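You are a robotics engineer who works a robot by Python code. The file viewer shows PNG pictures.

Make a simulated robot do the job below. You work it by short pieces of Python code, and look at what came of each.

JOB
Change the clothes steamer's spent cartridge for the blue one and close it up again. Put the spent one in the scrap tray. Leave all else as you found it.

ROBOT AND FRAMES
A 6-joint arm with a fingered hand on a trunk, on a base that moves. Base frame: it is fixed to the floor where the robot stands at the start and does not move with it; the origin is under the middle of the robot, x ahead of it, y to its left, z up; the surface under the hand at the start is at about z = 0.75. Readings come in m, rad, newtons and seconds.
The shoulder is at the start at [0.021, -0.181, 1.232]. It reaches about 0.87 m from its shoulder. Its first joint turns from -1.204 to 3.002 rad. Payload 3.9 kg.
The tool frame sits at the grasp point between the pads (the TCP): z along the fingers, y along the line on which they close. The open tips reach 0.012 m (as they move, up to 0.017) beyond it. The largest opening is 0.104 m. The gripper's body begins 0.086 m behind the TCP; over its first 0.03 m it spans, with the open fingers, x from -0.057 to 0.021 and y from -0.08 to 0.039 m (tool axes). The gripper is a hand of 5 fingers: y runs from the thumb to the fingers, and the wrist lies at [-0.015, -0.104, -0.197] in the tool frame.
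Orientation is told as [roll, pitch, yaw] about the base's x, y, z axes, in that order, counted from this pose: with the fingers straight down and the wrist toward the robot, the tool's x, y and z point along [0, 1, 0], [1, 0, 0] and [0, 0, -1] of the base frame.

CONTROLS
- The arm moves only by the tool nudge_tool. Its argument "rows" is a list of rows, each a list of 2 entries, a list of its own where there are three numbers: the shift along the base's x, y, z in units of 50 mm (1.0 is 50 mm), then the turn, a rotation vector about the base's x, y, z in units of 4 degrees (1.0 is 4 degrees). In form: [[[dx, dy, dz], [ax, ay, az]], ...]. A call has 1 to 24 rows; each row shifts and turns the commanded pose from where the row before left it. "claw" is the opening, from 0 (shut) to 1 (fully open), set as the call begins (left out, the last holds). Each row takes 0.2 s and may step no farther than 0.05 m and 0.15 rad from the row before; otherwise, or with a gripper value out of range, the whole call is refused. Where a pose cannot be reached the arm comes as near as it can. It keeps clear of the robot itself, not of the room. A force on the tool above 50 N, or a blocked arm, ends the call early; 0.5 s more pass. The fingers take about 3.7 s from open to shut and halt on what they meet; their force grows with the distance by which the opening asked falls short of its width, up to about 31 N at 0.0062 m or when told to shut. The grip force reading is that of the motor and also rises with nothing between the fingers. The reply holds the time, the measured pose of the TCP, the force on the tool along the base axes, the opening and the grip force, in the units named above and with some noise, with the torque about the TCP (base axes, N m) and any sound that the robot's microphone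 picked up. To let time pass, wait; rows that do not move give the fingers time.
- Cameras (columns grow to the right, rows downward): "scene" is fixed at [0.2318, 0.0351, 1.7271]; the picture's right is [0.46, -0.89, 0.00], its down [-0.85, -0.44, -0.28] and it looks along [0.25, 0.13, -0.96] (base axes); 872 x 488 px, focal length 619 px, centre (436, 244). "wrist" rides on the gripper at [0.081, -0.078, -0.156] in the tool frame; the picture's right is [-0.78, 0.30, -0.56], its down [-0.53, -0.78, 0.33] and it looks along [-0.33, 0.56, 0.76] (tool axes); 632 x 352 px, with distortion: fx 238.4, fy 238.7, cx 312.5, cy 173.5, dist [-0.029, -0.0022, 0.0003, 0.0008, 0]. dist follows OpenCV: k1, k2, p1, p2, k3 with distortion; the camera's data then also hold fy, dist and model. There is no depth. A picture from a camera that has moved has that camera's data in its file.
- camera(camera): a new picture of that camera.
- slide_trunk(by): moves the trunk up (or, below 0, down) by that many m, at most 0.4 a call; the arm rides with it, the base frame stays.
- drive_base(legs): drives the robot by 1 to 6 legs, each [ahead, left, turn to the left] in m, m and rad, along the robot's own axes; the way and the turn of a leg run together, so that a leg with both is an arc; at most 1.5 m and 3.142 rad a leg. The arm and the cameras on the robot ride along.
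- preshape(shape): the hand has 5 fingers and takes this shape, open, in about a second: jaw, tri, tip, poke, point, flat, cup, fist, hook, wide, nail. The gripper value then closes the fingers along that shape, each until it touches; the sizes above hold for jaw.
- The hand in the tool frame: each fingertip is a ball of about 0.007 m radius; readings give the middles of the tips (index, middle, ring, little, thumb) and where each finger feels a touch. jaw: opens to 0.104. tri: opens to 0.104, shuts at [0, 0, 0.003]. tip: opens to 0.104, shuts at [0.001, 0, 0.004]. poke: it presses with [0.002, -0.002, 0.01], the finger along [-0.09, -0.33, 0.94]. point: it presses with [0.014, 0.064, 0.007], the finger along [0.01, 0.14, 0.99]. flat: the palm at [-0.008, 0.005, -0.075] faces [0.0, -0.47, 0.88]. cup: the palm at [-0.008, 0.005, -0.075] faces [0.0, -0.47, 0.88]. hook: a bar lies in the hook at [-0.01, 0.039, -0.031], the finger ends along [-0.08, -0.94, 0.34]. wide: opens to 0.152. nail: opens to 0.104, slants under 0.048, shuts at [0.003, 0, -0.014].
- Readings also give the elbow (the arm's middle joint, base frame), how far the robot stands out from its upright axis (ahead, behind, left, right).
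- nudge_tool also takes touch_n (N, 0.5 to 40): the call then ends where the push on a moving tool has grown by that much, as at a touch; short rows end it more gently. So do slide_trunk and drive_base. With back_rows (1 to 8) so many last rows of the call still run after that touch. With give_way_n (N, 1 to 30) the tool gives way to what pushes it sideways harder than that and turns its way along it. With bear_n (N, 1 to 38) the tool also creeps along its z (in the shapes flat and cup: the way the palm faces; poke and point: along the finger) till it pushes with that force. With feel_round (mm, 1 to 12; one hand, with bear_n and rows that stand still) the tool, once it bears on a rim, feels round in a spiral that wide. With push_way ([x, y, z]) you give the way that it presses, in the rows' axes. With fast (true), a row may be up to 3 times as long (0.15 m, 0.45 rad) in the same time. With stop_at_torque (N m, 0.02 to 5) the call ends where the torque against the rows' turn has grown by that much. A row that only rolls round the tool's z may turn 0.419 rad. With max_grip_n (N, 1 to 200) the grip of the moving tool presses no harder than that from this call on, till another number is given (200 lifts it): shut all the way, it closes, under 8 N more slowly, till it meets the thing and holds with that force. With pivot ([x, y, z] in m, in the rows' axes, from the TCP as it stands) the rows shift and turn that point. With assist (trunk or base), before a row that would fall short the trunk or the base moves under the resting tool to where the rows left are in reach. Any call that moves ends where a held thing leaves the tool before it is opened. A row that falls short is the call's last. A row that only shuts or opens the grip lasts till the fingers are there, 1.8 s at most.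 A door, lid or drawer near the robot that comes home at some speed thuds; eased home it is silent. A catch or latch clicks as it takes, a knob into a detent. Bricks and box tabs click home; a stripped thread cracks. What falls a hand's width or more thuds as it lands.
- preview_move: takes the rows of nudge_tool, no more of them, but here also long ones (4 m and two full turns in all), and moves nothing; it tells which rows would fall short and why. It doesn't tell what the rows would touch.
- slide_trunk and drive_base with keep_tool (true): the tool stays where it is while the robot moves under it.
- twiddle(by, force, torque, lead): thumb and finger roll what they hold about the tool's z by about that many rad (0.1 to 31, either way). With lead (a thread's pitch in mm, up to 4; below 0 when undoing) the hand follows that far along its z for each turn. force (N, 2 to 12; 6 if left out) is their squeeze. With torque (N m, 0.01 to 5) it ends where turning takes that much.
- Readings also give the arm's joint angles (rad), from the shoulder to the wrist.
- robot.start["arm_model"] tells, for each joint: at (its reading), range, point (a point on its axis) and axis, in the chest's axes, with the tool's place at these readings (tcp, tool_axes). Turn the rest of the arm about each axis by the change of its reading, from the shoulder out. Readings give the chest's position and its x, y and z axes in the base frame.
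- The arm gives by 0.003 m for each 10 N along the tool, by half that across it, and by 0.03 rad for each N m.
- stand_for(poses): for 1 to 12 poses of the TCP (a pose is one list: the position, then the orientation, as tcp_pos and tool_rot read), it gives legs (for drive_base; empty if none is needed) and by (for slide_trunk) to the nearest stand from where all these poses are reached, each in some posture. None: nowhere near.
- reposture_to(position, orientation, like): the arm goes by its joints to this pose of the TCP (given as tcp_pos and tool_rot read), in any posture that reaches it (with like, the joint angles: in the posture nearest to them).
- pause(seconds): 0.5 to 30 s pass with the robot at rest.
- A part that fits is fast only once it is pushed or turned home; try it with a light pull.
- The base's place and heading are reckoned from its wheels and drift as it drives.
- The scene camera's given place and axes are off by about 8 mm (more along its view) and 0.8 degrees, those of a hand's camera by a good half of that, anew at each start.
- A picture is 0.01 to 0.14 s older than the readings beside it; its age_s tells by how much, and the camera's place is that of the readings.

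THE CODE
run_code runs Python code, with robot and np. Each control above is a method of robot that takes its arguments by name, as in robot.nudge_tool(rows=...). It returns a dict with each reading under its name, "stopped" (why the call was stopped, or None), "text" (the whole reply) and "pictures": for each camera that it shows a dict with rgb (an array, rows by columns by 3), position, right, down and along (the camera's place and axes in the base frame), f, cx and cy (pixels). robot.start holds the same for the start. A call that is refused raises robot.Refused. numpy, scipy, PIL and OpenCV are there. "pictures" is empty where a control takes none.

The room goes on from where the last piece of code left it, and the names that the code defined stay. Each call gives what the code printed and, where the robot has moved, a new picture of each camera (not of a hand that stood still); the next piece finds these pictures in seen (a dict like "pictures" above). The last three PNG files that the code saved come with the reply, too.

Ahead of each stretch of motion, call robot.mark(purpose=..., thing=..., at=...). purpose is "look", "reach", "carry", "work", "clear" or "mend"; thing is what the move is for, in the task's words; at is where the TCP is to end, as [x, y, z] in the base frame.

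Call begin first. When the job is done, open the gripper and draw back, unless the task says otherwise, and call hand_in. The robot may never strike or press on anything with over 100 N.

Request:
begin()

```text
The code runs in /workdir/runs/start0.
time_s: 0.0
tcp_pos: [0.3746, -0.2797, 0.9383]
tool_rot: [0.001, 0.003, 0.002]
force: [0.6, 0.3, 0.2]
moment: [0.0, 0.02, 0.02]
finger_gap: 0.1036
finger_force: 0.1
shape: jaw
fingertips: [[0.0062, 0.0579, 0.0027], [-0.0107, 0.0591, 0.0033], [-0.029, 0.0583, 0.0001], [-0.0432, 0.0565, -0.0199], [-0.0003, -0.0588, 0.0022]]
joint angles: [-0.03, 0.522, 0.0, 2.494, 0.387, -1.698, 0.41]
elbow: [0.0307, -0.346, 0.944]
trunk travel left (down, up): [-0.337, 0.12]
robot x, y, heading: [-0.0002, -0.0019, 0.004]
stands out: [0.45, 0.284, 0.284, 0.421]
chest position: [-0.0188, -0.0038, 1.232]
chest axes: [[0.9992, 0.0001, -0.0397], [0.0, 1.0, 0.0028], [0.0397, -0.0028, 0.9992]]
at 0 s; pictures: scene, wrist
```

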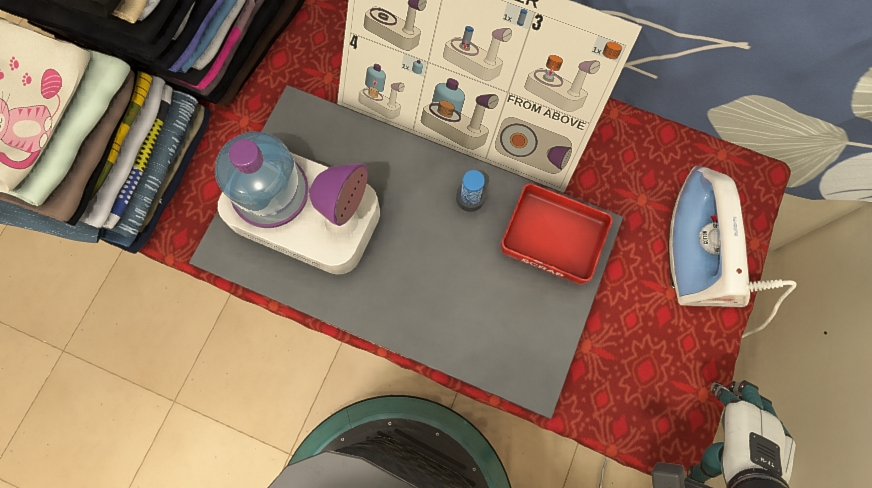

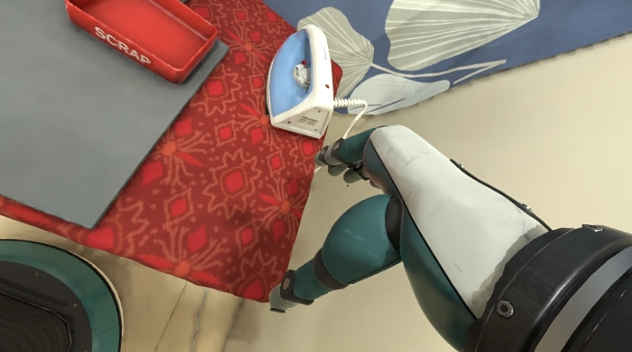

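```python
from PIL import Image
import cv2
print(robot.start.keys())
print(robot.start['arm_model'])
p=robot.camera(camera='scene')
print(p.keys())
sc=p['pictures']['scene']
print({k:v for k,v in sc.items() if k!='rgb'})
def crop(pic,x0,y0,x1,y1,s,name):
    im=Image.fromarray(pic['rgb'] if isinstance(pic,dict) else pic).crop((x0,y0,x1,y1)).resize((int((x1-x0)*s),int((y1-y0)*s)),Image.LANCZOS); im.save(name)
crop(sc,330,0,650,200,4,'a.png')
crop(sc,200,110,400,290,5,'b.png')
crop(sc,440,150,640,300,5,'c.png')
```

```text
dict_keys(['stopped', 'text', 'time_s', 'tcp_pos', 'tool_rot', 'force', 'moment', 'finger_gap', 'finger_force', 'shape', 'fingertips', 'joint angles', 'elbow', 'trunk travel left (down, up)', 'robot x, y, heading', 'stands out', 'chest position', 'chest axes', 'pictures', 'arm_model'])
{'at': [-0.03054, 0.52255, 0.0, 2.49355, 0.38799, -1.69786, 0.41103], 'range': [[-1.15192, 2.96706], [-0.40143, 2.56563], [0.0, 0.0], [0.03491, 2.51327], [-2.86234, 2.86234], [-2.00713, 2.00713], [-3.00197, 3.00197]], 'point': [[0.0398, -0.1081, 0.0014], [0.0398, -0.1778, 0.0016], [0.0372, -0.2276, -0.0843], [0.0609, -0.3438, -0.2855], [0.1448, -0.3141, -0.2368], [0.2926, -0.2882, -0.0826], [0.3274, -0.2884, -0.1252]], 'axis': [[-0.0001, -1.0, 0.0028], [-0.9995, 0.0002, 0.0304], [0.0, 0.0, 0.0], [0.0151, -0.8652, 0.5012], [0.6244, 0.3997, 0.6711], [0.3095, -0.9154, 0.2573], [0.6323, -0.0039, -0.7747]], 'slides': [False, False, False, False, False, False, False], 'tcp': [0.4046, -0.2742, -0.2757], 'tool_axes': [[0.0, 1.0, -0.0051], [0.9992, 0.0002, 0.0388], [0.0388, -0.0051, -0.9992]]}
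dict_keys(['stopped', 'text', 'taken', 'pictures'])
{'position': array([0.2318, 0.0351, 1.7271]), 'right': array([ 0.4554, -0.8903,  0.    ]), 'down': array([-0.8535, -0.4366, -0.2843]), 'along': array([ 0.2531,  0.1295, -0.9587]), 'f': 618.7, 'cx': 436.0, 'cy': 244.0, 'age_s': 0.043}
at 0 s; pictures: a.png, b.png, c.png
```

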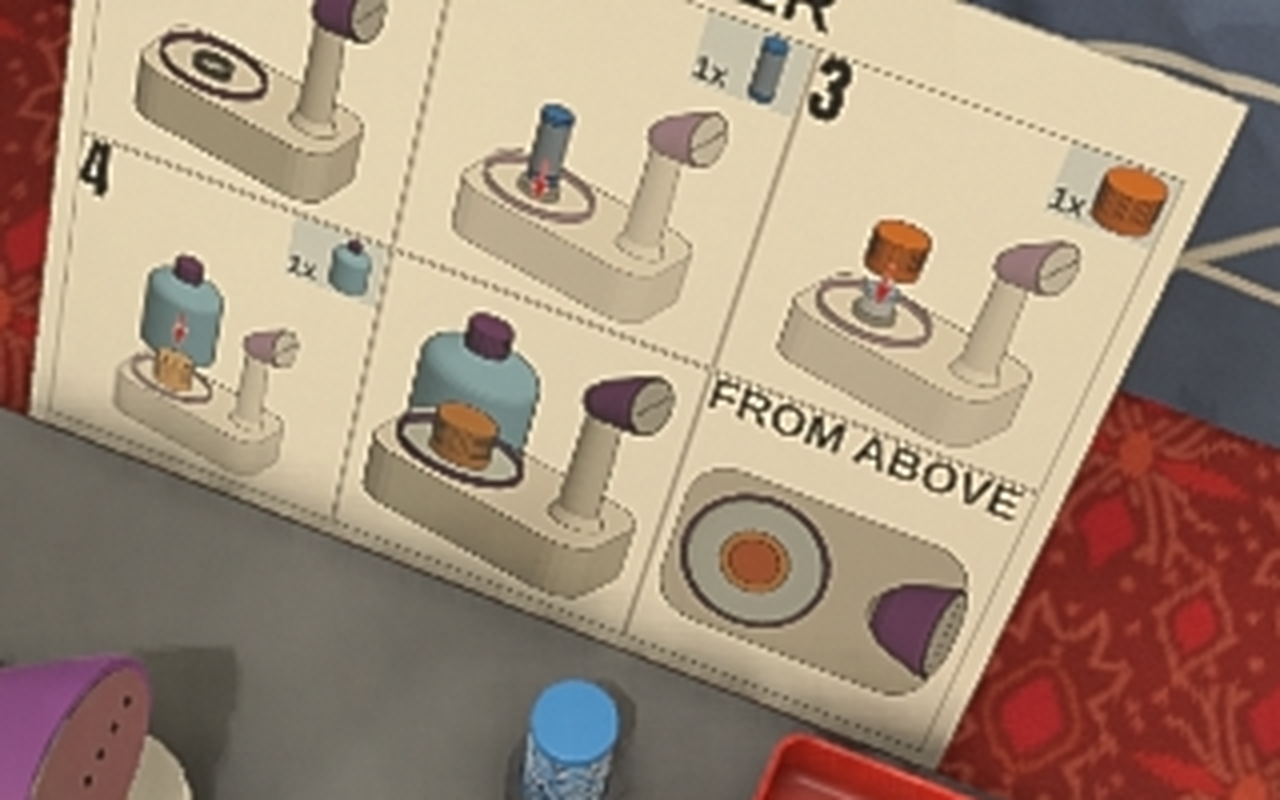

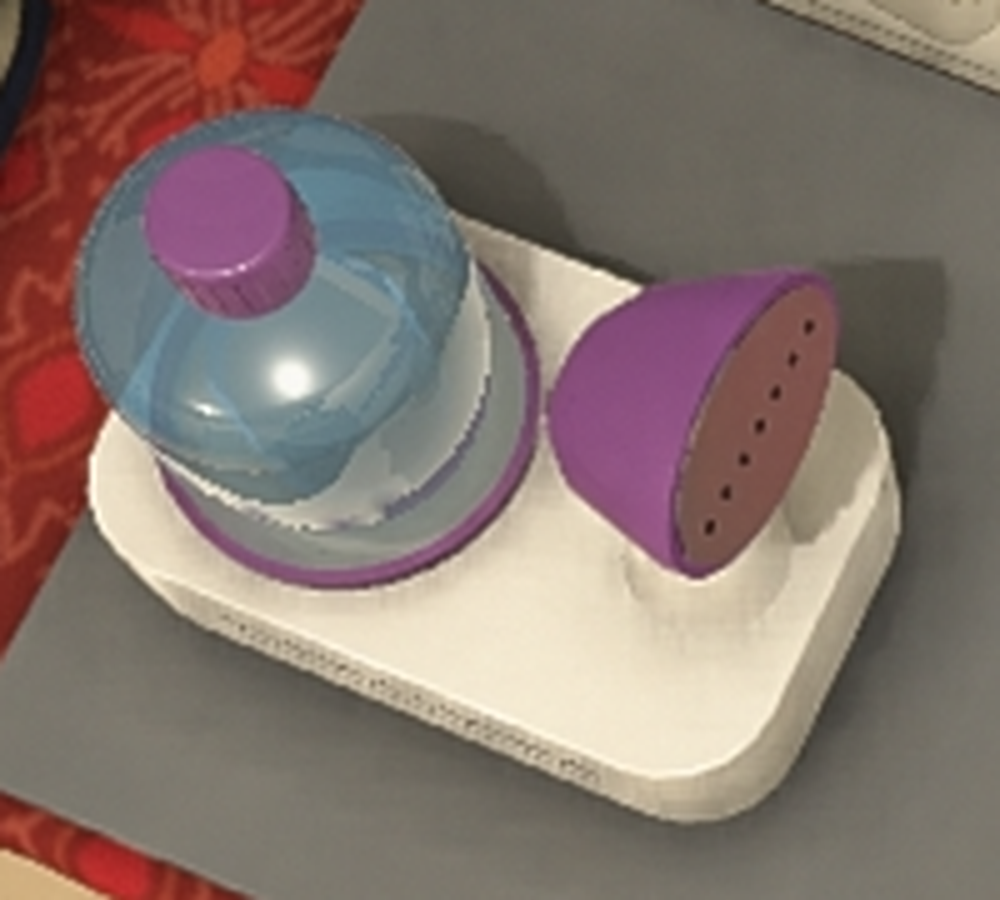

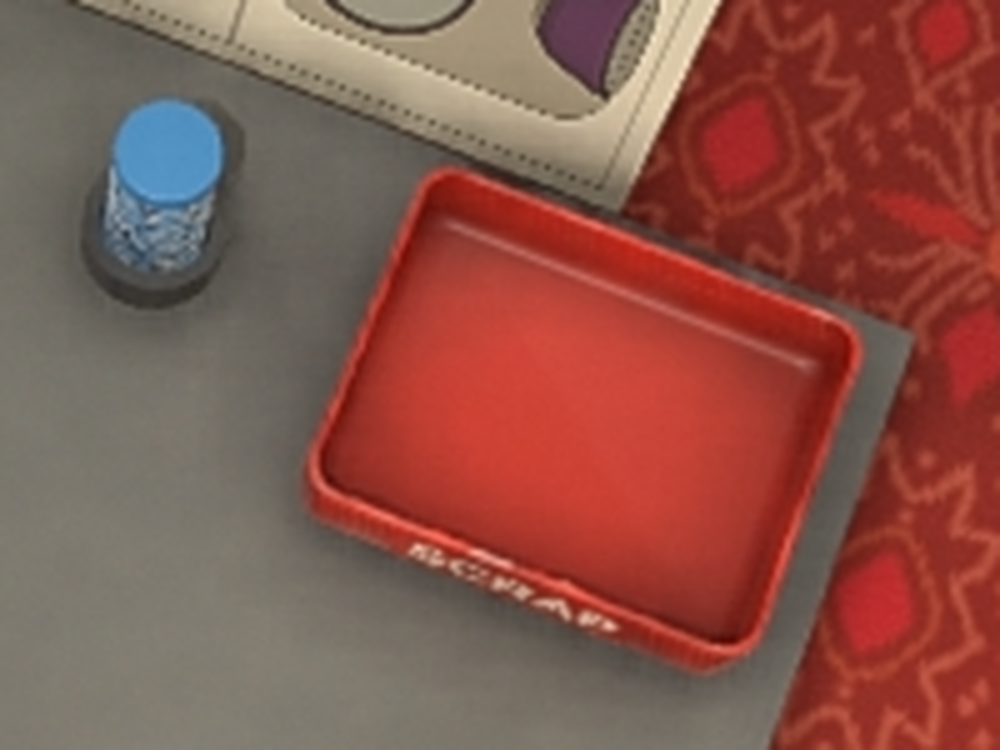

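```python
def avg(cam,n=8):
    ps=[robot.camera(camera=cam)['pictures'][cam] for _ in range(n)]
    q=dict(ps[-1]); q['rgb']=np.clip(np.mean([p['rgb'].astype(float) for p in ps],0),0,255).astype(np.uint8); return q
sc0=avg('scene',12)
wr0=avg('wrist',4)
print({k:v for k,v in wr0.items() if k!='rgb'})
def ray(p,u,v):
    if 'dist' in p:
        K=np.array([[p['f'],0,p['cx']],[0,p.get('fy',p['f']),p['cy']],[0,0,1]])
        x,y=cv2.undistortPoints(np.array([[[u,v]]],float),K,np.array(p['dist'],float))[0,0]
    else: x,y=(u-p['cx'])/p['f'],(v-p['cy'])/p['f']
    d=np.array(p['along'])+x*np.array(p['right'])+y*np.array(p['down']); return np.array(p['position']),d/np.linalg.norm(d)
def onz(p,u,v,z):
    o,d=ray(p,u,v); return o+d*(z-o[2])/d[2]
def proj(p,X):
    X=np.atleast_2d(X)-np.array(p['position'])
    c=np.stack([X@np.array(p['right']),X@np.array(p['down']),X@np.array(p['along'])],1)
    K=np.array([[p['f'],0,p['cx']],[0,p.get('fy',p['f']),p['cy']],[0,0,1]])
    return cv2.projectPoints(c,np.zeros(3),np.zeros(3),K,np.array(p.get('dist',[0]*5),float))[0][:,0]
np.set_printoptions(precision=4,suppress=True)
for n,(u,v) in dict(matFL=(191,262),matBL=(287,86),matBR=(622,216),matFR=(552,417),cartbase=(470.5,198),tray=(556,234),cardL=(338,104),cardR=(564,192)).items(): print(n,onz(sc0,u,v,0.75))
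for z in (0.79,0.8,0.82,0.85,0.88,0.9,0.93,0.95): print(z,onz(sc0,243.6,151.5,z),onz(sc0,269,189,z),onz(sc0,473.6,180,z),onz(sc0,340,193,z))
crop(sc0,430,0,640,120,6,'a.png')
crop(sc0,335,0,510,160,6,'b.png')
crop(sc0,200,110,400,290,5,'c.png')
```

```text
{'position': array([ 0.2978, -0.1984,  1.092 ]), 'right': array([ 0.2979, -0.776 ,  0.556 ]), 'down': array([-0.7779, -0.535 , -0.3298]), 'along': array([ 0.5534, -0.3343, -0.763 ]), 'f': 238.4, 'cx': 312.5, 'cy': 173.5, 'fy': 238.7, 'dist': array([-0.029 , -0.0022,  0.0003,  0.0008,  0.    ]), 'model': 'radial', 'age_s': 0.028}
matFL [0.2802 0.5094 0.75  ]
matBL [0.6303 0.5373 0.75  ]
matBR [ 0.6746 -0.0872  0.75  ]
matFR [ 0.3258 -0.115   0.75  ]
cartbase [0.5882 0.1522 0.75  ]
tray [ 0.5956 -0.0019  0.75  ]
cardL [0.6405 0.4386 0.75  ]
cardR [0.6698 0.0163 0.75  ]
0.79 [0.4763 0.5175 0.79  ] [0.4387 0.4453 0.79  ] [0.604  0.1567 0.79  ] [0.4851 0.3393 0.79  ]
0.8 [0.4737 0.5123 0.8   ] [0.4365 0.441  0.8   ] [0.6    0.1554 0.8   ] [0.4824 0.3361 0.8   ]
0.82 [0.4685 0.5021 0.82  ] [0.432  0.4322 0.82  ] [0.5921 0.1528 0.82  ] [0.477  0.3296 0.82  ]
0.85 [0.4607 0.4866 0.85  ] [0.4254 0.4191 0.85  ] [0.5801 0.1489 0.85  ] [0.4689 0.3198 0.85  ]
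0.88 [0.4529 0.4712 0.88  ] [0.4188 0.4059 0.88  ] [0.5682 0.145  0.88  ] [0.4608 0.3101 0.88  ]
0.9 [0.4476 0.4609 0.9   ] [0.4144 0.3972 0.9   ] [0.5603 0.1424 0.9   ] [0.4554 0.3036 0.9   ]
0.93 [0.4398 0.4454 0.93  ] [0.4078 0.384  0.93  ] [0.5484 0.1385 0.93  ] [0.4472 0.2939 0.93  ]
0.95 [0.4346 0.4351 0.95  ] [0.4033 0.3753 0.95  ] [0.5404 0.1359 0.95  ] [0.4418 0.2874 0.95  ]
at 0 s; pictures: a.png, b.png, c.png
```

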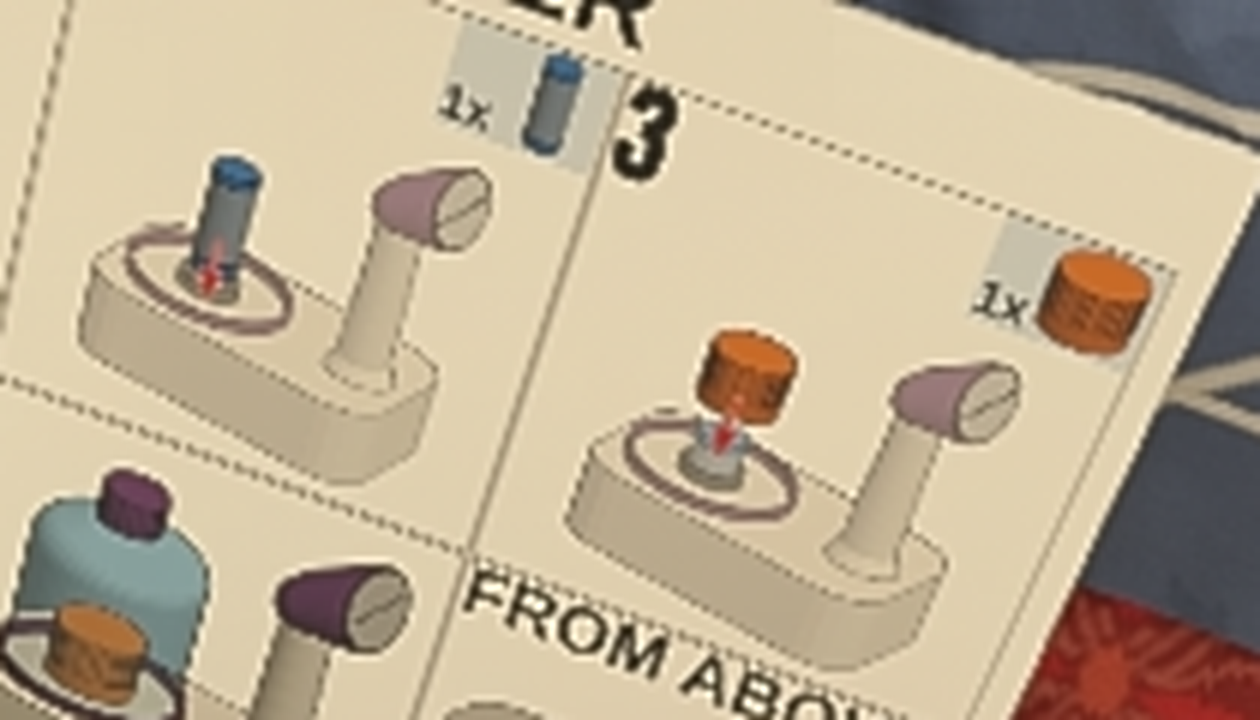

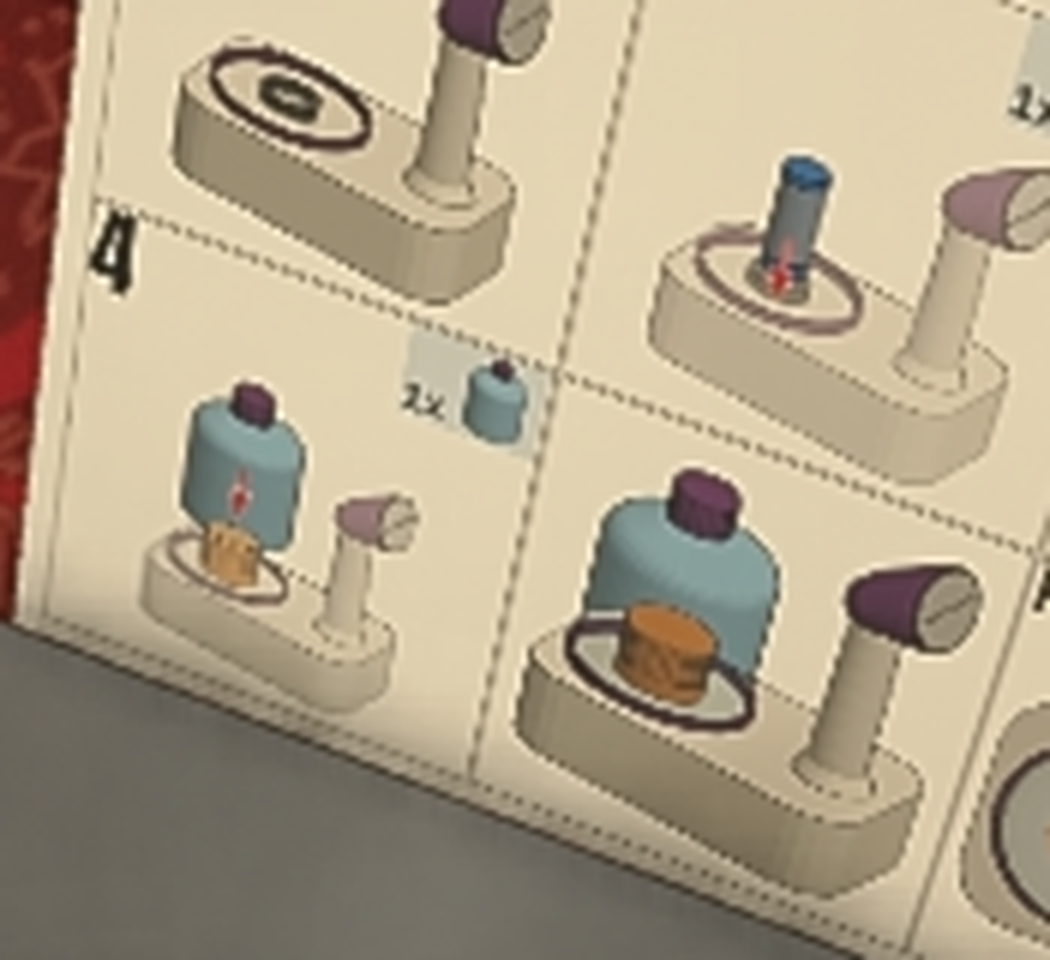

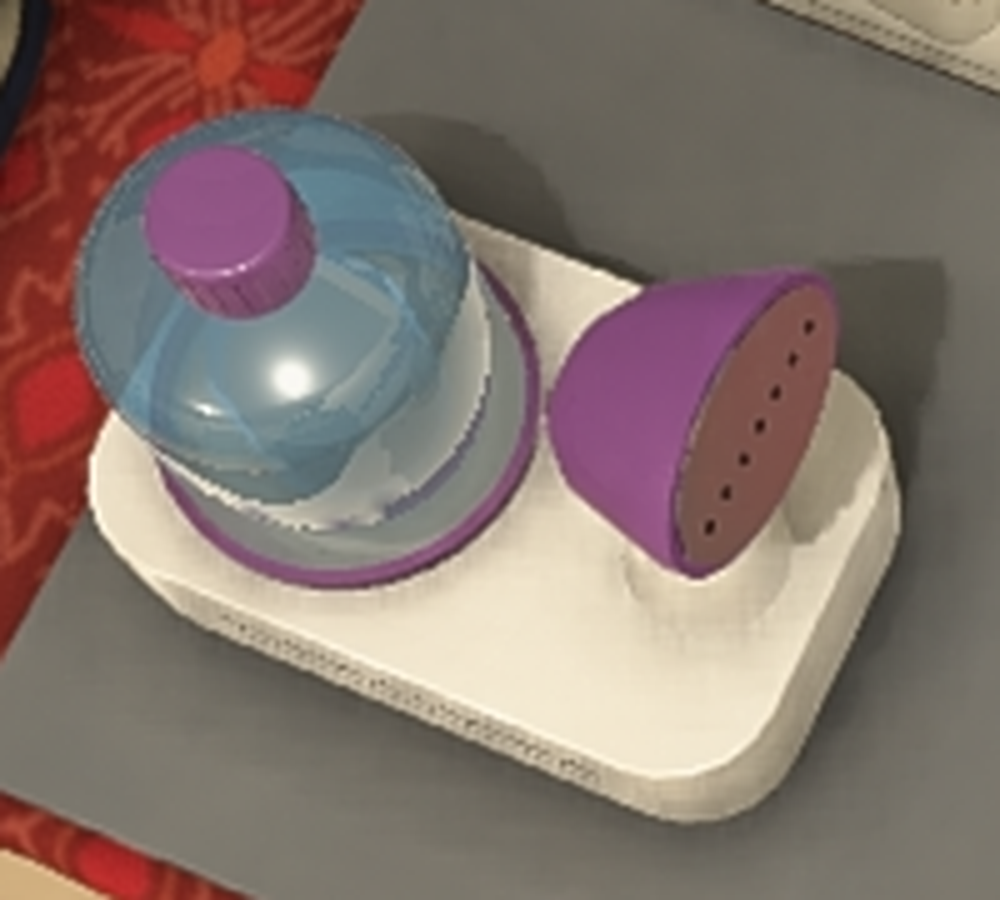

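```python
from scipy.spatial.transform import Rotation as Rot
from scipy.optimize import least_squares
AM=robot.start['arm_model']
R0=np.array([[0,1,0],[1,0,0],[0,0,-1.]]).T
def Rtool(rpy): return Rot.from_euler('xyz',rpy).as_matrix()@R0
def fk(q):
    R=np.eye(3);t=np.zeros(3)
    for i in range(7):
        a=np.array(AM['axis'][i]);
        if np.linalg.norm(a)<.5: continue
        p=np.array(AM['point'][i]); Ri=Rot.from_rotvec(a/np.linalg.norm(a)*(q[i]-AM['at'][i])).as_matrix()
        t=t+R@(p-Ri@p); R=R@Ri
    return R@np.array(AM['tcp'])+t, R@np.array(AM['tool_axes']).T
CH=np.array(robot.start['chest position']); CA=np.array(robot.start['chest axes']).T
idx=[0,1,3,4,5,6]; lo=np.array(AM['range'])[idx,0]; hi=np.array(AM['range'])[idx,1]
def ik(P,rpy,ch,q0=None):
    Rt=CA.T@Rtool(rpy); Pt=CA.T@(np.array(P)-ch)
    def f(x):
        q=np.zeros(7);q[idx]=x;p,R=fk(q); return np.r_[p-Pt,0.2*Rot.from_matrix(R@Rt.T).as_rotvec()]
    r=least_squares(f,np.array(AM['at'])[idx] if q0 is None else q0,bounds=(lo,hi)); return r.x,np.linalg.norm(r.fun)
poses=[[.435,.44,.93,0,0,.07],[.435,.44,1.03,0,0,.07],[.33,.33,1.03,0,0,.07],[.435,.44,.83,0,0,.07],[.40,.05,.88,0,0,.07],[.40,.05,1.0,0,0,.07],[.42,.17,.79,0,0,.07],[.595,0,.8,0,0,.07],[.588,.152,.81,0,0,.07],[.43,.3,1.15,0,0,.07]]
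print(robot.stand_for(poses=poses)['text'])
for off in ([-.04,.42,0],[-.06,.42,0.08],[-.06,.40,0.0],[-.06,.35,0.05]):
    print(off)
    for p_ in poses: print(p_[:3],*ik(p_[:3],p_[3:],CH+off))
for uv in [(140,253),(300,326),(650,472),(712,470),(789,163)]: print(uv,onz(sc0,*uv,0.75))
crop(sc0,100,200,760,488,2,'a.png')
crop(wr0,0,0,632,352,2,'b.png')
```

```text
legs: None
by: None
[-0.04, 0.42, 0]
[0.435, 0.44, 0.93] [ 0.463  -0.4014  1.8445 -0.0273 -1.753  -0.0768] 0.09621542279200868
[0.435, 0.44, 1.03] [ 0.6855 -0.4014  1.8931 -0.0178 -2.0071  0.0071] 0.10120406961173606
[0.33, 0.33, 1.03] [ 0.3038 -0.4014  2.5044 -0.1236 -2.0071 -0.2387] 0.07240017752533237
[0.435, 0.44, 0.83] [ 0.2913 -0.4014  1.7022 -0.0507 -1.4164 -0.1383] 0.08359426013232271
[0.4, 0.05, 0.88] [-0.0417  0.8259  2.0827  0.6632 -1.2184  0.3216] 3.1012892535188383e-10
[0.4, 0.05, 1.0] [-0.0642  1.4021  2.2374  0.9846 -1.0674  0.6831] 0.0005292044017634721
[0.42, 0.17, 0.79] [ 0.0716  0.1139  1.9197  0.14   -1.3039 -0.027 ] 6.466066062079517e-15
[0.595, 0, 0.8] [ 0.7897  0.3713  0.8316  0.4929 -1.0056 -0.3777] 4.249571269708124e-14
[0.588, 0.152, 0.81] [ 0.6122  0.1024  1.2277  0.1572 -1.1597 -0.1117] 3.2592870779677922e-12
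[0.43, 0.3, 1.15] [ 0.8249 -0.4014  2.0787 -0.4006 -2.0071 -0.2265] 0.05837545613583566
[-0.06, 0.42, 0.08]
[0.435, 0.44, 0.93] [ 0.3756 -0.4014  1.6551 -0.074  -1.4553 -0.106 ] 0.08057084666115198
[0.435, 0.44, 1.03] [ 0.5548 -0.4014  1.7746 -0.0513 -1.7744 -0.0474] 0.09150603900440547
[0.33, 0.33, 1.03] [ 0.2564 -0.4014  2.3309 -0.1658 -1.9472 -0.2436] 0.05064397059214929
[0.435, 0.44, 0.83] [ 0.2751 -0.4014  1.4265 -0.143  -1.0933 -0.1005] 0.06147659866063959
[0.4, 0.05, 0.88] [ 0.0295  0.5686  1.8445  0.5317 -1.147   0.0854] 5.105358397607975e-10
[0.4, 0.05, 1.0] [ 0.0967  0.8179  2.0788  0.71   -1.3468  0.3068] 3.5722616372282766e-11
[0.42, 0.17, 0.79] [ 0.1032  0.0843  1.6243  0.1301 -1.0435 -0.0751] 4.391370711137941e-14
[0.595, 0, 0.8] [ 0.9707  0.3125  0.2817  0.561  -0.6096 -0.6113] 0.020991173134477636
[0.588, 0.152, 0.81] [ 0.7177  0.0841  0.7914  0.1706 -0.8326 -0.1742] 1.8181789457437376e-10
[0.43, 0.3, 1.15] [ 0.7173 -0.4014  2.0267 -0.3744 -2.0071 -0.2096] 0.014087610821902343
[-0.06, 0.4, 0.0]
[0.435, 0.44, 0.93] [ 0.5335 -0.4014  1.7163 -0.0142 -1.7096 -0.0425] 0.10165034957947301
[0.435, 0.44, 1.03] [ 0.7596 -0.4014  1.7563  0.0009 -1.984   0.0508] 0.10643752330144231
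[0.33, 0.33, 1.03] [ 0.3681 -0.4014  2.4066 -0.1034 -2.0071 -0.196 ] 0.0774160509756206
[0.435, 0.44, 0.83] [ 0.3719 -0.4014  1.5758 -0.0447 -1.3833 -0.1031] 0.08885919587876617
[0.4, 0.05, 0.88] [ 0.0847  0.6393  2.0421  0.5683 -1.3562  0.2158] 4.224411263731851e-12
[0.4, 0.05, 1.0] [ 0.2658  0.8551  2.1907  0.7987 -1.5701  0.3984] 2.257722259505402e-12
[0.42, 0.17, 0.79] [ 0.1365  0.0327  1.8526  0.0724 -1.3047 -0.0579] 2.306594416212688e-13
[0.595, 0, 0.8] [ 0.8729  0.3191  0.7053  0.4401 -0.9547 -0.3844] 1.6671666546275118e-12
[0.588, 0.152, 0.81] [ 0.68    0.0552  1.1159  0.1083 -1.1142 -0.1035] 8.297079990367598e-10
[0.43, 0.3, 1.15] [ 0.8764 -0.4014  1.9752 -0.3607 -2.0071 -0.1682] 0.05197541075794468
[-0.06, 0.35, 0.05]
[0.435, 0.44, 0.93] [ 0.5065 -0.4014  1.5308  0.0683 -1.5296 -0.045 ] 0.1244941882011015
[0.435, 0.44, 1.03] [ 0.6949 -0.4014  1.6212  0.0966 -1.8245  0.0593] 0.13399294704854559
[0.33, 0.33, 1.03] [ 0.3234 -0.4014  2.302   0.0063 -2.0071 -0.1307] 0.09805362751327047
[0.435, 0.44, 0.83] [ 0.3943 -0.4014  1.3301  0.0205 -1.1812 -0.1021] 0.10685739948392091
[0.4, 0.05, 0.88] [ 0.0816  0.3459  1.991   0.3316 -1.3626  0.0771] 2.7739748542626133e-10
[0.4, 0.05, 1.0] [ 0.2558  0.4726  2.1928  0.4719 -1.6943  0.2204] 2.539220439766341e-10
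[0.42, 0.17, 0.79] [ 0.1123 -0.1289  1.7101 -0.0732 -1.1385 -0.0949] 4.574165407458777e-10
[0.595, 0, 0.8] [ 0.8399  0.2234  0.6271  0.3622 -0.8218 -0.344 ] 1.8802393628669767e-12
[0.588, 0.152, 0.81] [ 0.6686 -0.0435  0.966  -0.002  -0.9506 -0.0554] 5.121657973312409e-12
[0.43, 0.3, 1.15] [ 0.7963 -0.4014  1.9425 -0.209  -2.0071 -0.0818] 0.061778118613993044
(140, 253) [0.2549 0.5923 0.75  ]
(300, 326) [0.2709 0.2973 0.75  ]
(650, 472) [ 0.3201 -0.2767  0.75  ]
(712, 470) [ 0.3647 -0.3577  0.75  ]
(789, 163) [ 0.8942 -0.3056  0.75  ]
at 0 s; pictures: scene, wrist, a.png, b.png
```

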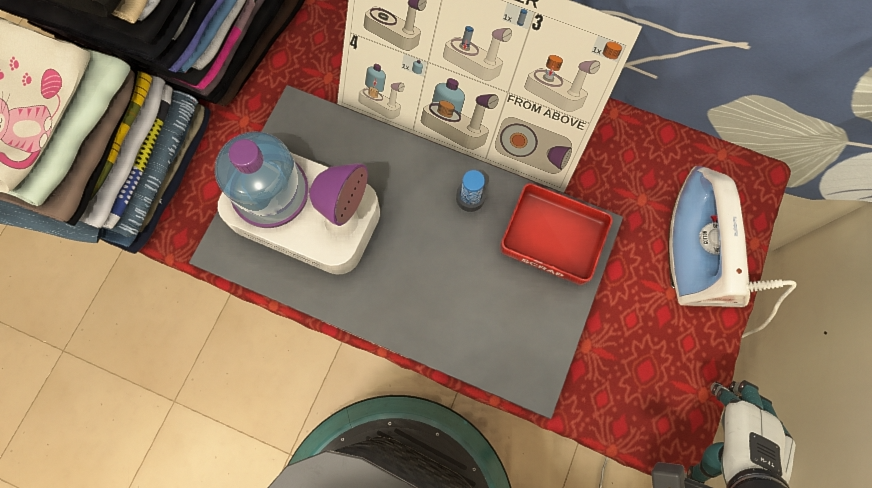

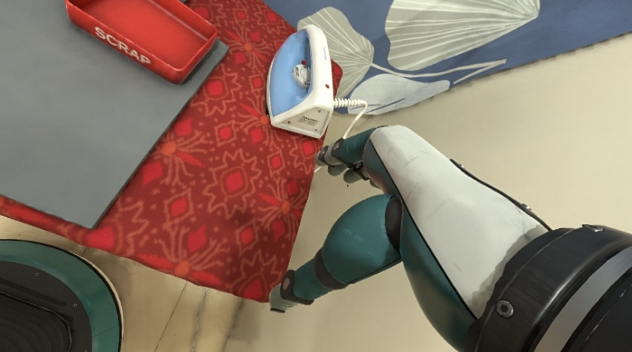

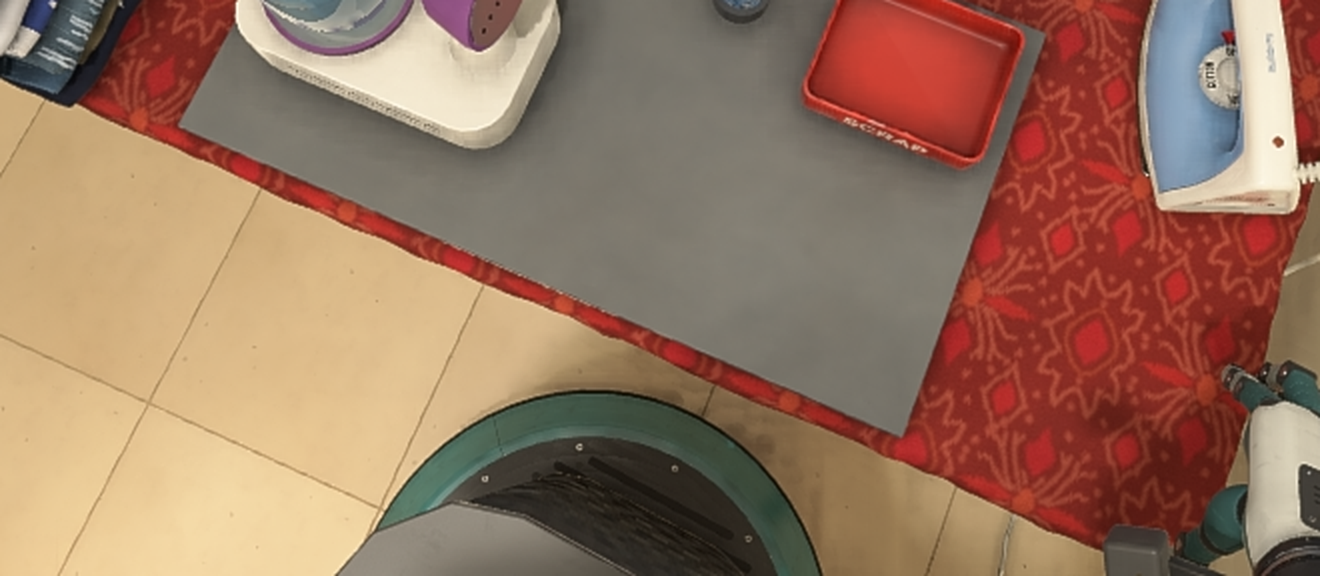

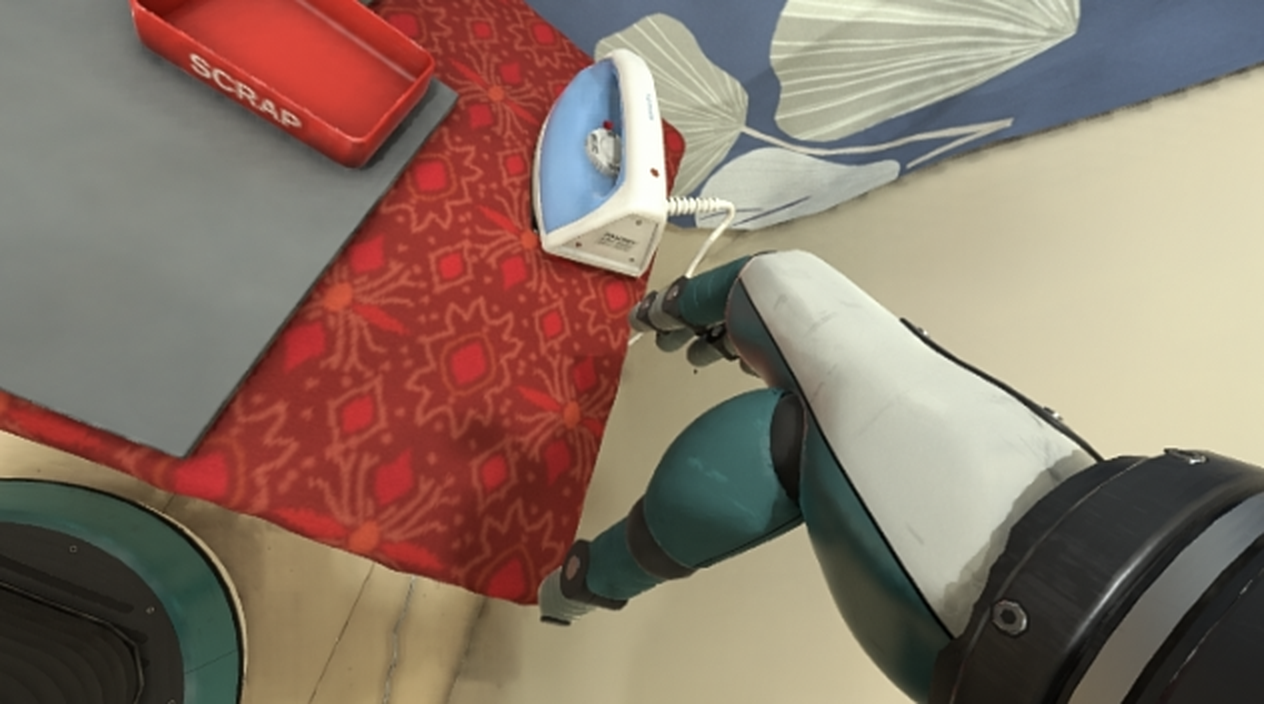

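```python
def ikb(P,rpy,b,q0=None):
    # b = x,y,heading,dz
    Rz=Rot.from_euler('z',b[2]).as_matrix()
    Pl=Rz.T@(np.array(P)-[b[0],b[1],b[3]]); r=list(rpy); r[2]-=b[2]
    return ik(Pl,r,CH,np.array([.3,.2,1.8,0,-1.3,0]) if q0 is None else q0)
def marg(q): return np.min(np.minimum(q-lo,hi-q))
Y=0.2
poses=[[.435,.44,.93,0,0,Y],[.435,.44,1.01,0,0,Y],[.32,.33,1.01,0,0,Y],[.435,.44,.82,0,0,Y],[.40,.05,.88,0,0,Y],[.40,.05,1.0,0,0,Y],[.42,.17,.78,0,0,Y],[.58,0.02,.79,0,0,-.2],[.588,.152,.80,0,0,0.1]]
res=[]
for by in (.3,.38,.46,.52):
  for h in (.2,.35,.5,.65):
    for dz in (0,.05):
      for bx in (-.05,-.1):
        b=(bx,by,h,dz); r=[ikb(p_[:3],p_[3:],b) for p_ in poses]
        res.append((min(marg(q) if e<1e-3 else -e for q,e in r),b))
res.sort(reverse=True)
for r in res[:12]: print(r)
b=res[0][1]
for p_ in poses: print(p_[:3],*ikb(p_[:3],p_[3:],b))
```

```text
(np.float64(-0.03798981142929501), (-0.1, 0.46, 0.2, 0.05))
(np.float64(-0.04081179998635636), (-0.1, 0.52, 0.2, 0.05))
(np.float64(-0.04292606614940119), (-0.1, 0.38, 0.2, 0.05))
(np.float64(-0.04349289053713738), (-0.1, 0.46, 0.2, 0))
(np.float64(-0.04469341306891084), (-0.1, 0.38, 0.2, 0))
(np.float64(-0.04540145890793124), (-0.1, 0.3, 0.35, 0.05))
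(np.float64(-0.046073038254766156), (-0.1, 0.52, 0.2, 0))
(np.float64(-0.049422751124544764), (-0.1, 0.3, 0.35, 0))
(np.float64(-0.06450181299047368), (-0.05, 0.38, 0.2, 0.05))
(np.float64(-0.06629841008383021), (-0.05, 0.38, 0.2, 0))
(np.float64(-0.07055200779795645), (-0.05, 0.3, 0.35, 0.05))
(np.float64(-0.07162685178155183), (-0.1, 0.38, 0.35, 0.05))
[0.435, 0.44, 0.93] [ 0.3595 -0.3631  1.8116 -0.3451 -1.4711 -0.0851] 7.031578437723807e-10
[0.435, 0.44, 1.01] [ 0.5062 -0.3977  1.8936 -0.3941 -1.69   -0.124 ] 1.3091907722357138e-07
[0.32, 0.33, 1.01] [ 0.2256 -0.1436  2.4384 -0.1398 -1.9711 -0.1187] 1.0331550916685972e-08
[0.435, 0.44, 0.82] [ 0.2437 -0.2937  1.5941 -0.2908 -1.1516 -0.0072] 4.16458500107151e-09
[0.4, 0.05, 0.88] [-0.3977  1.2692  1.8013  0.9246 -0.595   0.4001] 6.705146191142583e-09
[0.4, 0.05, 1.0] [-0.1838  1.5087  1.8463  1.2729 -0.879   0.3509] 0.03798981142929501
[0.42, 0.17, 0.78] [ 0.0056  0.4952  1.6554  0.4658 -0.9662  0.049 ] 1.2159250569311827e-11
[0.58, 0.02, 0.79] [ 0.9283  0.4961  0.2668  0.4342 -0.5786 -0.1782] 0.005922539551955692
[0.588, 0.152, 0.8] [ 0.7068  0.3657  0.7883  0.4093 -0.8563 -0.2059] 8.615373875950095e-13
at 0 s; pictures: none, as the robot has not moved
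```

```python
for z in (0.75,0.8,0.88,0.96,1.02):
    print('z',z,'  y from 0.1 to -0.6')
    for x in np.arange(0.75,0.29,-0.05):
        s=''
        for y in np.arange(0.1,-0.61,-0.05):
            q,e=ikb([x,y,z],[0,0,0],(0,0,0,0)); s+=(' %d'%min(9,int(marg(q)*20)) if e<1e-3 else ' .')
        print('%.2f'%x,s)
```

```text
z 0.75   y from 0.1 to -0.6
0.75  . . . . . . . . . . . . . . .
0.70  . . . . . . . . . . . . . . .
0.65  . . 0 1 3 5 6 8 9 9 8 . . . .
0.60  . . . 0 2 4 6 8 9 9 9 9 5 . .
0.55  . . . . 1 4 6 9 9 9 9 9 9 9 .
0.50  . . . . 0 3 6 9 9 9 9 9 9 9 9
0.45  . . . . . 2 6 9 9 9 9 9 9 9 9
0.40  . . . . . 1 5 9 9 9 9 9 9 9 9
0.35  . . . . . 0 5 7 8 9 9 9 9 9 9
0.30  . . . . . . 4 5 6 7 8 6 5 5 7
z 0.8   y from 0.1 to -0.6
0.75  . . . . . . . . . . . . . . .
0.70  . . . 2 3 5 7 8 9 . . . . . .
0.65  . . . 1 3 4 6 8 9 9 9 8 . . .
0.60  . . . 0 2 4 6 9 9 9 9 9 9 . .
0.55  . . . . 1 3 6 9 9 9 9 9 9 9 .
0.50  . . . . . 2 6 9 9 9 9 9 9 9 9
0.45  . . . . . 1 5 9 9 9 9 9 9 9 9
0.40  . . . . . 0 5 7 8 9 9 9 9 9 9
0.35  . . . . . . 4 4 5 6 8 . . . 7
0.30  . . . . . . 2 2 3 5 . . . . .
z 0.88   y from 0.1 to -0.6
0.75  . . . . . . . . . . . . . . .
0.70  . . 0 1 3 5 6 8 9 9 8 . . . .
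0.65  . . . 0 2 4 6 8 9 9 9 9 8 . .
0.60  . . . . 1 3 6 9 9 9 9 9 9 9 .
0.55  . . . . 0 3 6 9 9 9 9 9 9 9 9
0.50  . . . . . 1 5 8 9 9 9 9 9 9 9
0.45  . . . . . 0 5 7 7 8 9 9 9 9 9
0.40  . . . . . . 4 4 4 5 . . . . .
0.35  . . . . . . 1 1 1 . . . . . .
0.30  . . . . . . . . . . . . . . .
z 0.96   y from 0.1 to -0.6
0.75  . . . 1 3 5 7 8 . . . . . . .
0.70  . . . 1 3 4 6 8 9 9 9 . . . .
0.65  . . . 0 2 4 6 9 9 9 9 9 9 . .
0.60  . . . . 0 3 6 7 8 9 9 9 9 9 .
0.55  . . . . . 2 5 5 6 7 9 9 9 9 9
0.50  . . . . . 1 4 3 5 7 9 9 9 9 9
0.45  . . . . . . 2 2 5 6 7 . . . 9
0.40  . . . . . . 1 1 1 . . . . . .
0.35  . . . . . . . . . . . . . . .
0.30  . . . . . . . . . . . . . . .
z 1.02   y from 0.1 to -0.6
0.75  . . . 2 3 5 7 8 6 . . . . . .
0.70  . . . 1 3 4 6 8 9 9 9 6 . . .
0.65  . . . 0 2 4 6 7 7 8 9 9 9 . .
0.60  . . . . 0 3 4 4 5 6 7 8 9 9 6
0.55  . . . . . 2 2 2 3 4 6 8 9 9 9
0.50  . . . . . 1 0 0 1 4 7 9 9 9 9
0.45  . . . . . . . . 1 5 . . . . .
0.40  . . . . . . . . 0 . . . . . .
0.35  . . . . . . . . . . . . . . .
0.30  . . . . . . . . . . . . . . .
at 0 s; pictures: none, as the robot has not moved
```

```python
poses=[[.435,.44,1.01,0,0,.3],[.435,.44,.82,0,0,.3],[.33,.37,1.0,0,0,.2],[.33,.25,1.0,0,0,0],[.41,.07,.92,0,0,-.3],[.41,.07,.87,0,0,-.3],[.48,.16,.775,0,0,-.2],[.588,.152,.80,0,0,-.2],[.575,0.02,.80,0,-.3,-.5]]
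res=[]
for by in (.44,.48,.52,.56):
  for h in (-.1,0,.1,.2):
    for dz in (0,.04):
      for bx in (-.09,-.12,-.15):
        b=(bx,by,h,dz); r=[ikb(p_[:3],p_[3:],b) for p_ in poses]
        res.append((round(min(marg(q) if e<1e-3 else -e for q,e in r),3),b))
res.sort(reverse=True)
for r in res[:16]: print(r)
for k in (0,1):
  b=res[k][1]; print(b)
  for p_ in poses: print(p_[:3],*ikb(p_[:3],p_[3:],b))
```

```text
(np.float64(0.084), (-0.12, 0.48, 0.2, 0.04))
(np.float64(0.045), (-0.09, 0.52, 0.1, 0.04))
(np.float64(-0.001), (-0.12, 0.48, 0.1, 0))
(np.float64(-0.002), (-0.12, 0.48, 0.1, 0.04))
(np.float64(-0.002), (-0.15, 0.48, 0.2, 0))
(np.float64(-0.002), (-0.15, 0.44, 0.2, 0))
(np.float64(-0.003), (-0.12, 0.44, 0.2, 0.04))
(np.float64(-0.006), (-0.09, 0.48, 0.2, 0.04))
(np.float64(-0.006), (-0.15, 0.44, 0.2, 0.04))
(np.float64(-0.007), (-0.12, 0.48, 0.2, 0))
(np.float64(-0.007), (-0.12, 0.44, 0.2, 0))
(np.float64(-0.007), (-0.15, 0.52, 0.2, 0))
(np.float64(-0.008), (-0.09, 0.52, 0, 0.04))
(np.float64(-0.008), (-0.12, 0.52, 0.1, 0))
(np.float64(-0.009), (-0.09, 0.52, 0, 0))
(np.float64(-0.009), (-0.09, 0.48, 0.1, 0.04))
(-0.12, 0.48, 0.2, 0.04)
[0.435, 0.44, 1.01] [ 0.5671 -0.2576  1.8778 -0.1993 -1.7563 -0.1471] 2.76618330586347e-12
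[0.435, 0.44, 0.82] [ 0.2995 -0.1941  1.5922 -0.1284 -1.2095 -0.107 ] 1.4732559064289343e-12
[0.33, 0.37, 1.0] [ 0.3015 -0.2078  2.3156 -0.2049 -1.9174 -0.1491] 1.2482259084517708e-14
[0.33, 0.25, 1.0] [ 0.0451  0.639   2.4297  0.3974 -1.7305  0.6176] 6.809459834606377e-14
[0.41, 0.07, 0.92] [-0.1137  1.0535  1.867   0.555  -1.1148  0.8703] 8.395216837743064e-13
[0.41, 0.07, 0.87] [-0.0675  0.8736  1.7587  0.4452 -1.0817  0.7477] 8.40582621042705e-12
[0.48, 0.16, 0.775] [ 0.2952  0.3853  1.3113  0.1527 -0.9731  0.37  ] 6.393342221965421e-11
[0.588, 0.152, 0.8] [ 0.8123  0.3313  0.6034  0.1299 -0.7697  0.1782] 1.6482541540074792e-09
[0.575, 0.02, 0.8] [ 0.6583  0.4569  0.5433 -0.2672 -0.3884  0.7925] 4.567857114452176e-12
(-0.09, 0.52, 0.1, 0.04)
[0.435, 0.44, 1.01] [ 0.5282 -0.3113  1.9539 -0.1934 -1.8008 -0.2508] 5.789775232035472e-08
[0.435, 0.44, 0.82] [ 0.2451 -0.2304  1.6734 -0.0949 -1.2458 -0.2259] 3.6049327732182235e-11
[0.33, 0.37, 1.0] [ 0.2712 -0.1988  2.379  -0.1322 -1.9619 -0.2102] 5.1812022530386894e-12
[0.33, 0.25, 1.0] [-0.0249  0.7887  2.4551  0.5188 -1.6059  0.6599] 8.55884064067327e-09
[0.41, 0.07, 0.92] [-0.0275  0.9806  1.8349  0.5859 -1.1326  0.6933] 2.0310570767060152e-10
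[0.41, 0.07, 0.87] [-0.0056  0.8333  1.7295  0.4895 -1.0783  0.5949] 1.0377843589194809e-14
[0.48, 0.16, 0.775] [ 0.3058  0.3673  1.3201  0.2009 -0.9728  0.256 ] 8.490372286915106e-12
[0.588, 0.152, 0.8] [ 0.8087  0.3013  0.6364  0.1687 -0.7875  0.0794] 6.901393816513731e-10
[0.575, 0.02, 0.8] [ 0.7098  0.4255  0.5044 -0.1667 -0.3469  0.6127] 1.431556391573973e-10
at 0 s; pictures: none, as the robot has not moved
```

```python
from PIL import ImageDraw
def view(pic,box,s,name,pts=None,curves=None):
    x0,y0,x1,y1=box
    im=Image.fromarray(pic['rgb']).crop(box).resize((int((x1-x0)*s),int((y1-y0)*s)),Image.BICUBIC); d=ImageDraw.Draw(im)
    if pts is not None:
        for u,v in proj(pic,np.array(pts,float)):
            a,b=(u-x0)*s,(v-y0)*s; d.line([a-5,b,a+5,b],fill=(255,255,0)); d.line([a,b-5,a,b+5],fill=(255,255,0))
    for c in (curves or []):
        uv=proj(pic,np.array(c,float))
        for u,v in uv:
            a,b=(u-x0)*s,(v-y0)*s; d.ellipse([a-1,b-1,a+1,b+1],fill=(0,255,0))
    im.save(name)
def circ(c,r,n=48): t=np.linspace(0,2*np.pi,n,endpoint=False); return np.array(c)+r*np.stack([np.cos(t),np.sin(t),0*t],1)
def tips(r): return np.array(r['tcp_pos'])+np.array(r['fingertips'])@Rtool(r['tool_rot']).T
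T=tips(robot.start)
view(sc0,(640,360,820,488),6,'a.png',T); view(wr0,(240,110,440,330),4,'b.png',T)
print(onz(wr0,92,228,.752),onz(sc0,552,417,.752)); print(onz(wr0,228,47,.752),onz(sc0,622,216,.752))
for z in (.93,.95,.97): print(onz(sc0,352,195,z),onz(sc0,339,225,z),onz(sc0,363,165,z),onz(sc0,309.5,191,z))
print(onz(sc0,341.5,223,.8))
view(sc0,(200,110,400,290),5,'c.png',curves=[circ([.435,.4375,.805],.062),circ([.435,.4375,.946],.0185),circ([.435,.4375,.922],.0185),circ([.435,.4375,.89],.055)])
```

```text
[ 0.319  -0.1287  0.752 ] [ 0.3256 -0.1147  0.752 ]
[ 0.6718 -0.0979  0.752 ] [ 0.6737 -0.087   0.752 ]
[0.4522 0.2777 0.93  ] [0.4063 0.2721 0.93  ] [0.4983 0.286  0.93  ] [0.4307 0.3328 0.93  ]
[0.4467 0.2716 0.95  ] [0.4019 0.2662 0.95  ] [0.4916 0.2797 0.95  ] [0.4257 0.3253 0.95  ]
[0.4411 0.2655 0.97  ] [0.3975 0.2602 0.97  ] [0.4849 0.2734 0.97  ] [0.4207 0.3178 0.97  ]
[0.4394 0.3089 0.8   ]
at 0 s; pictures: a.png, b.png, c.png
```

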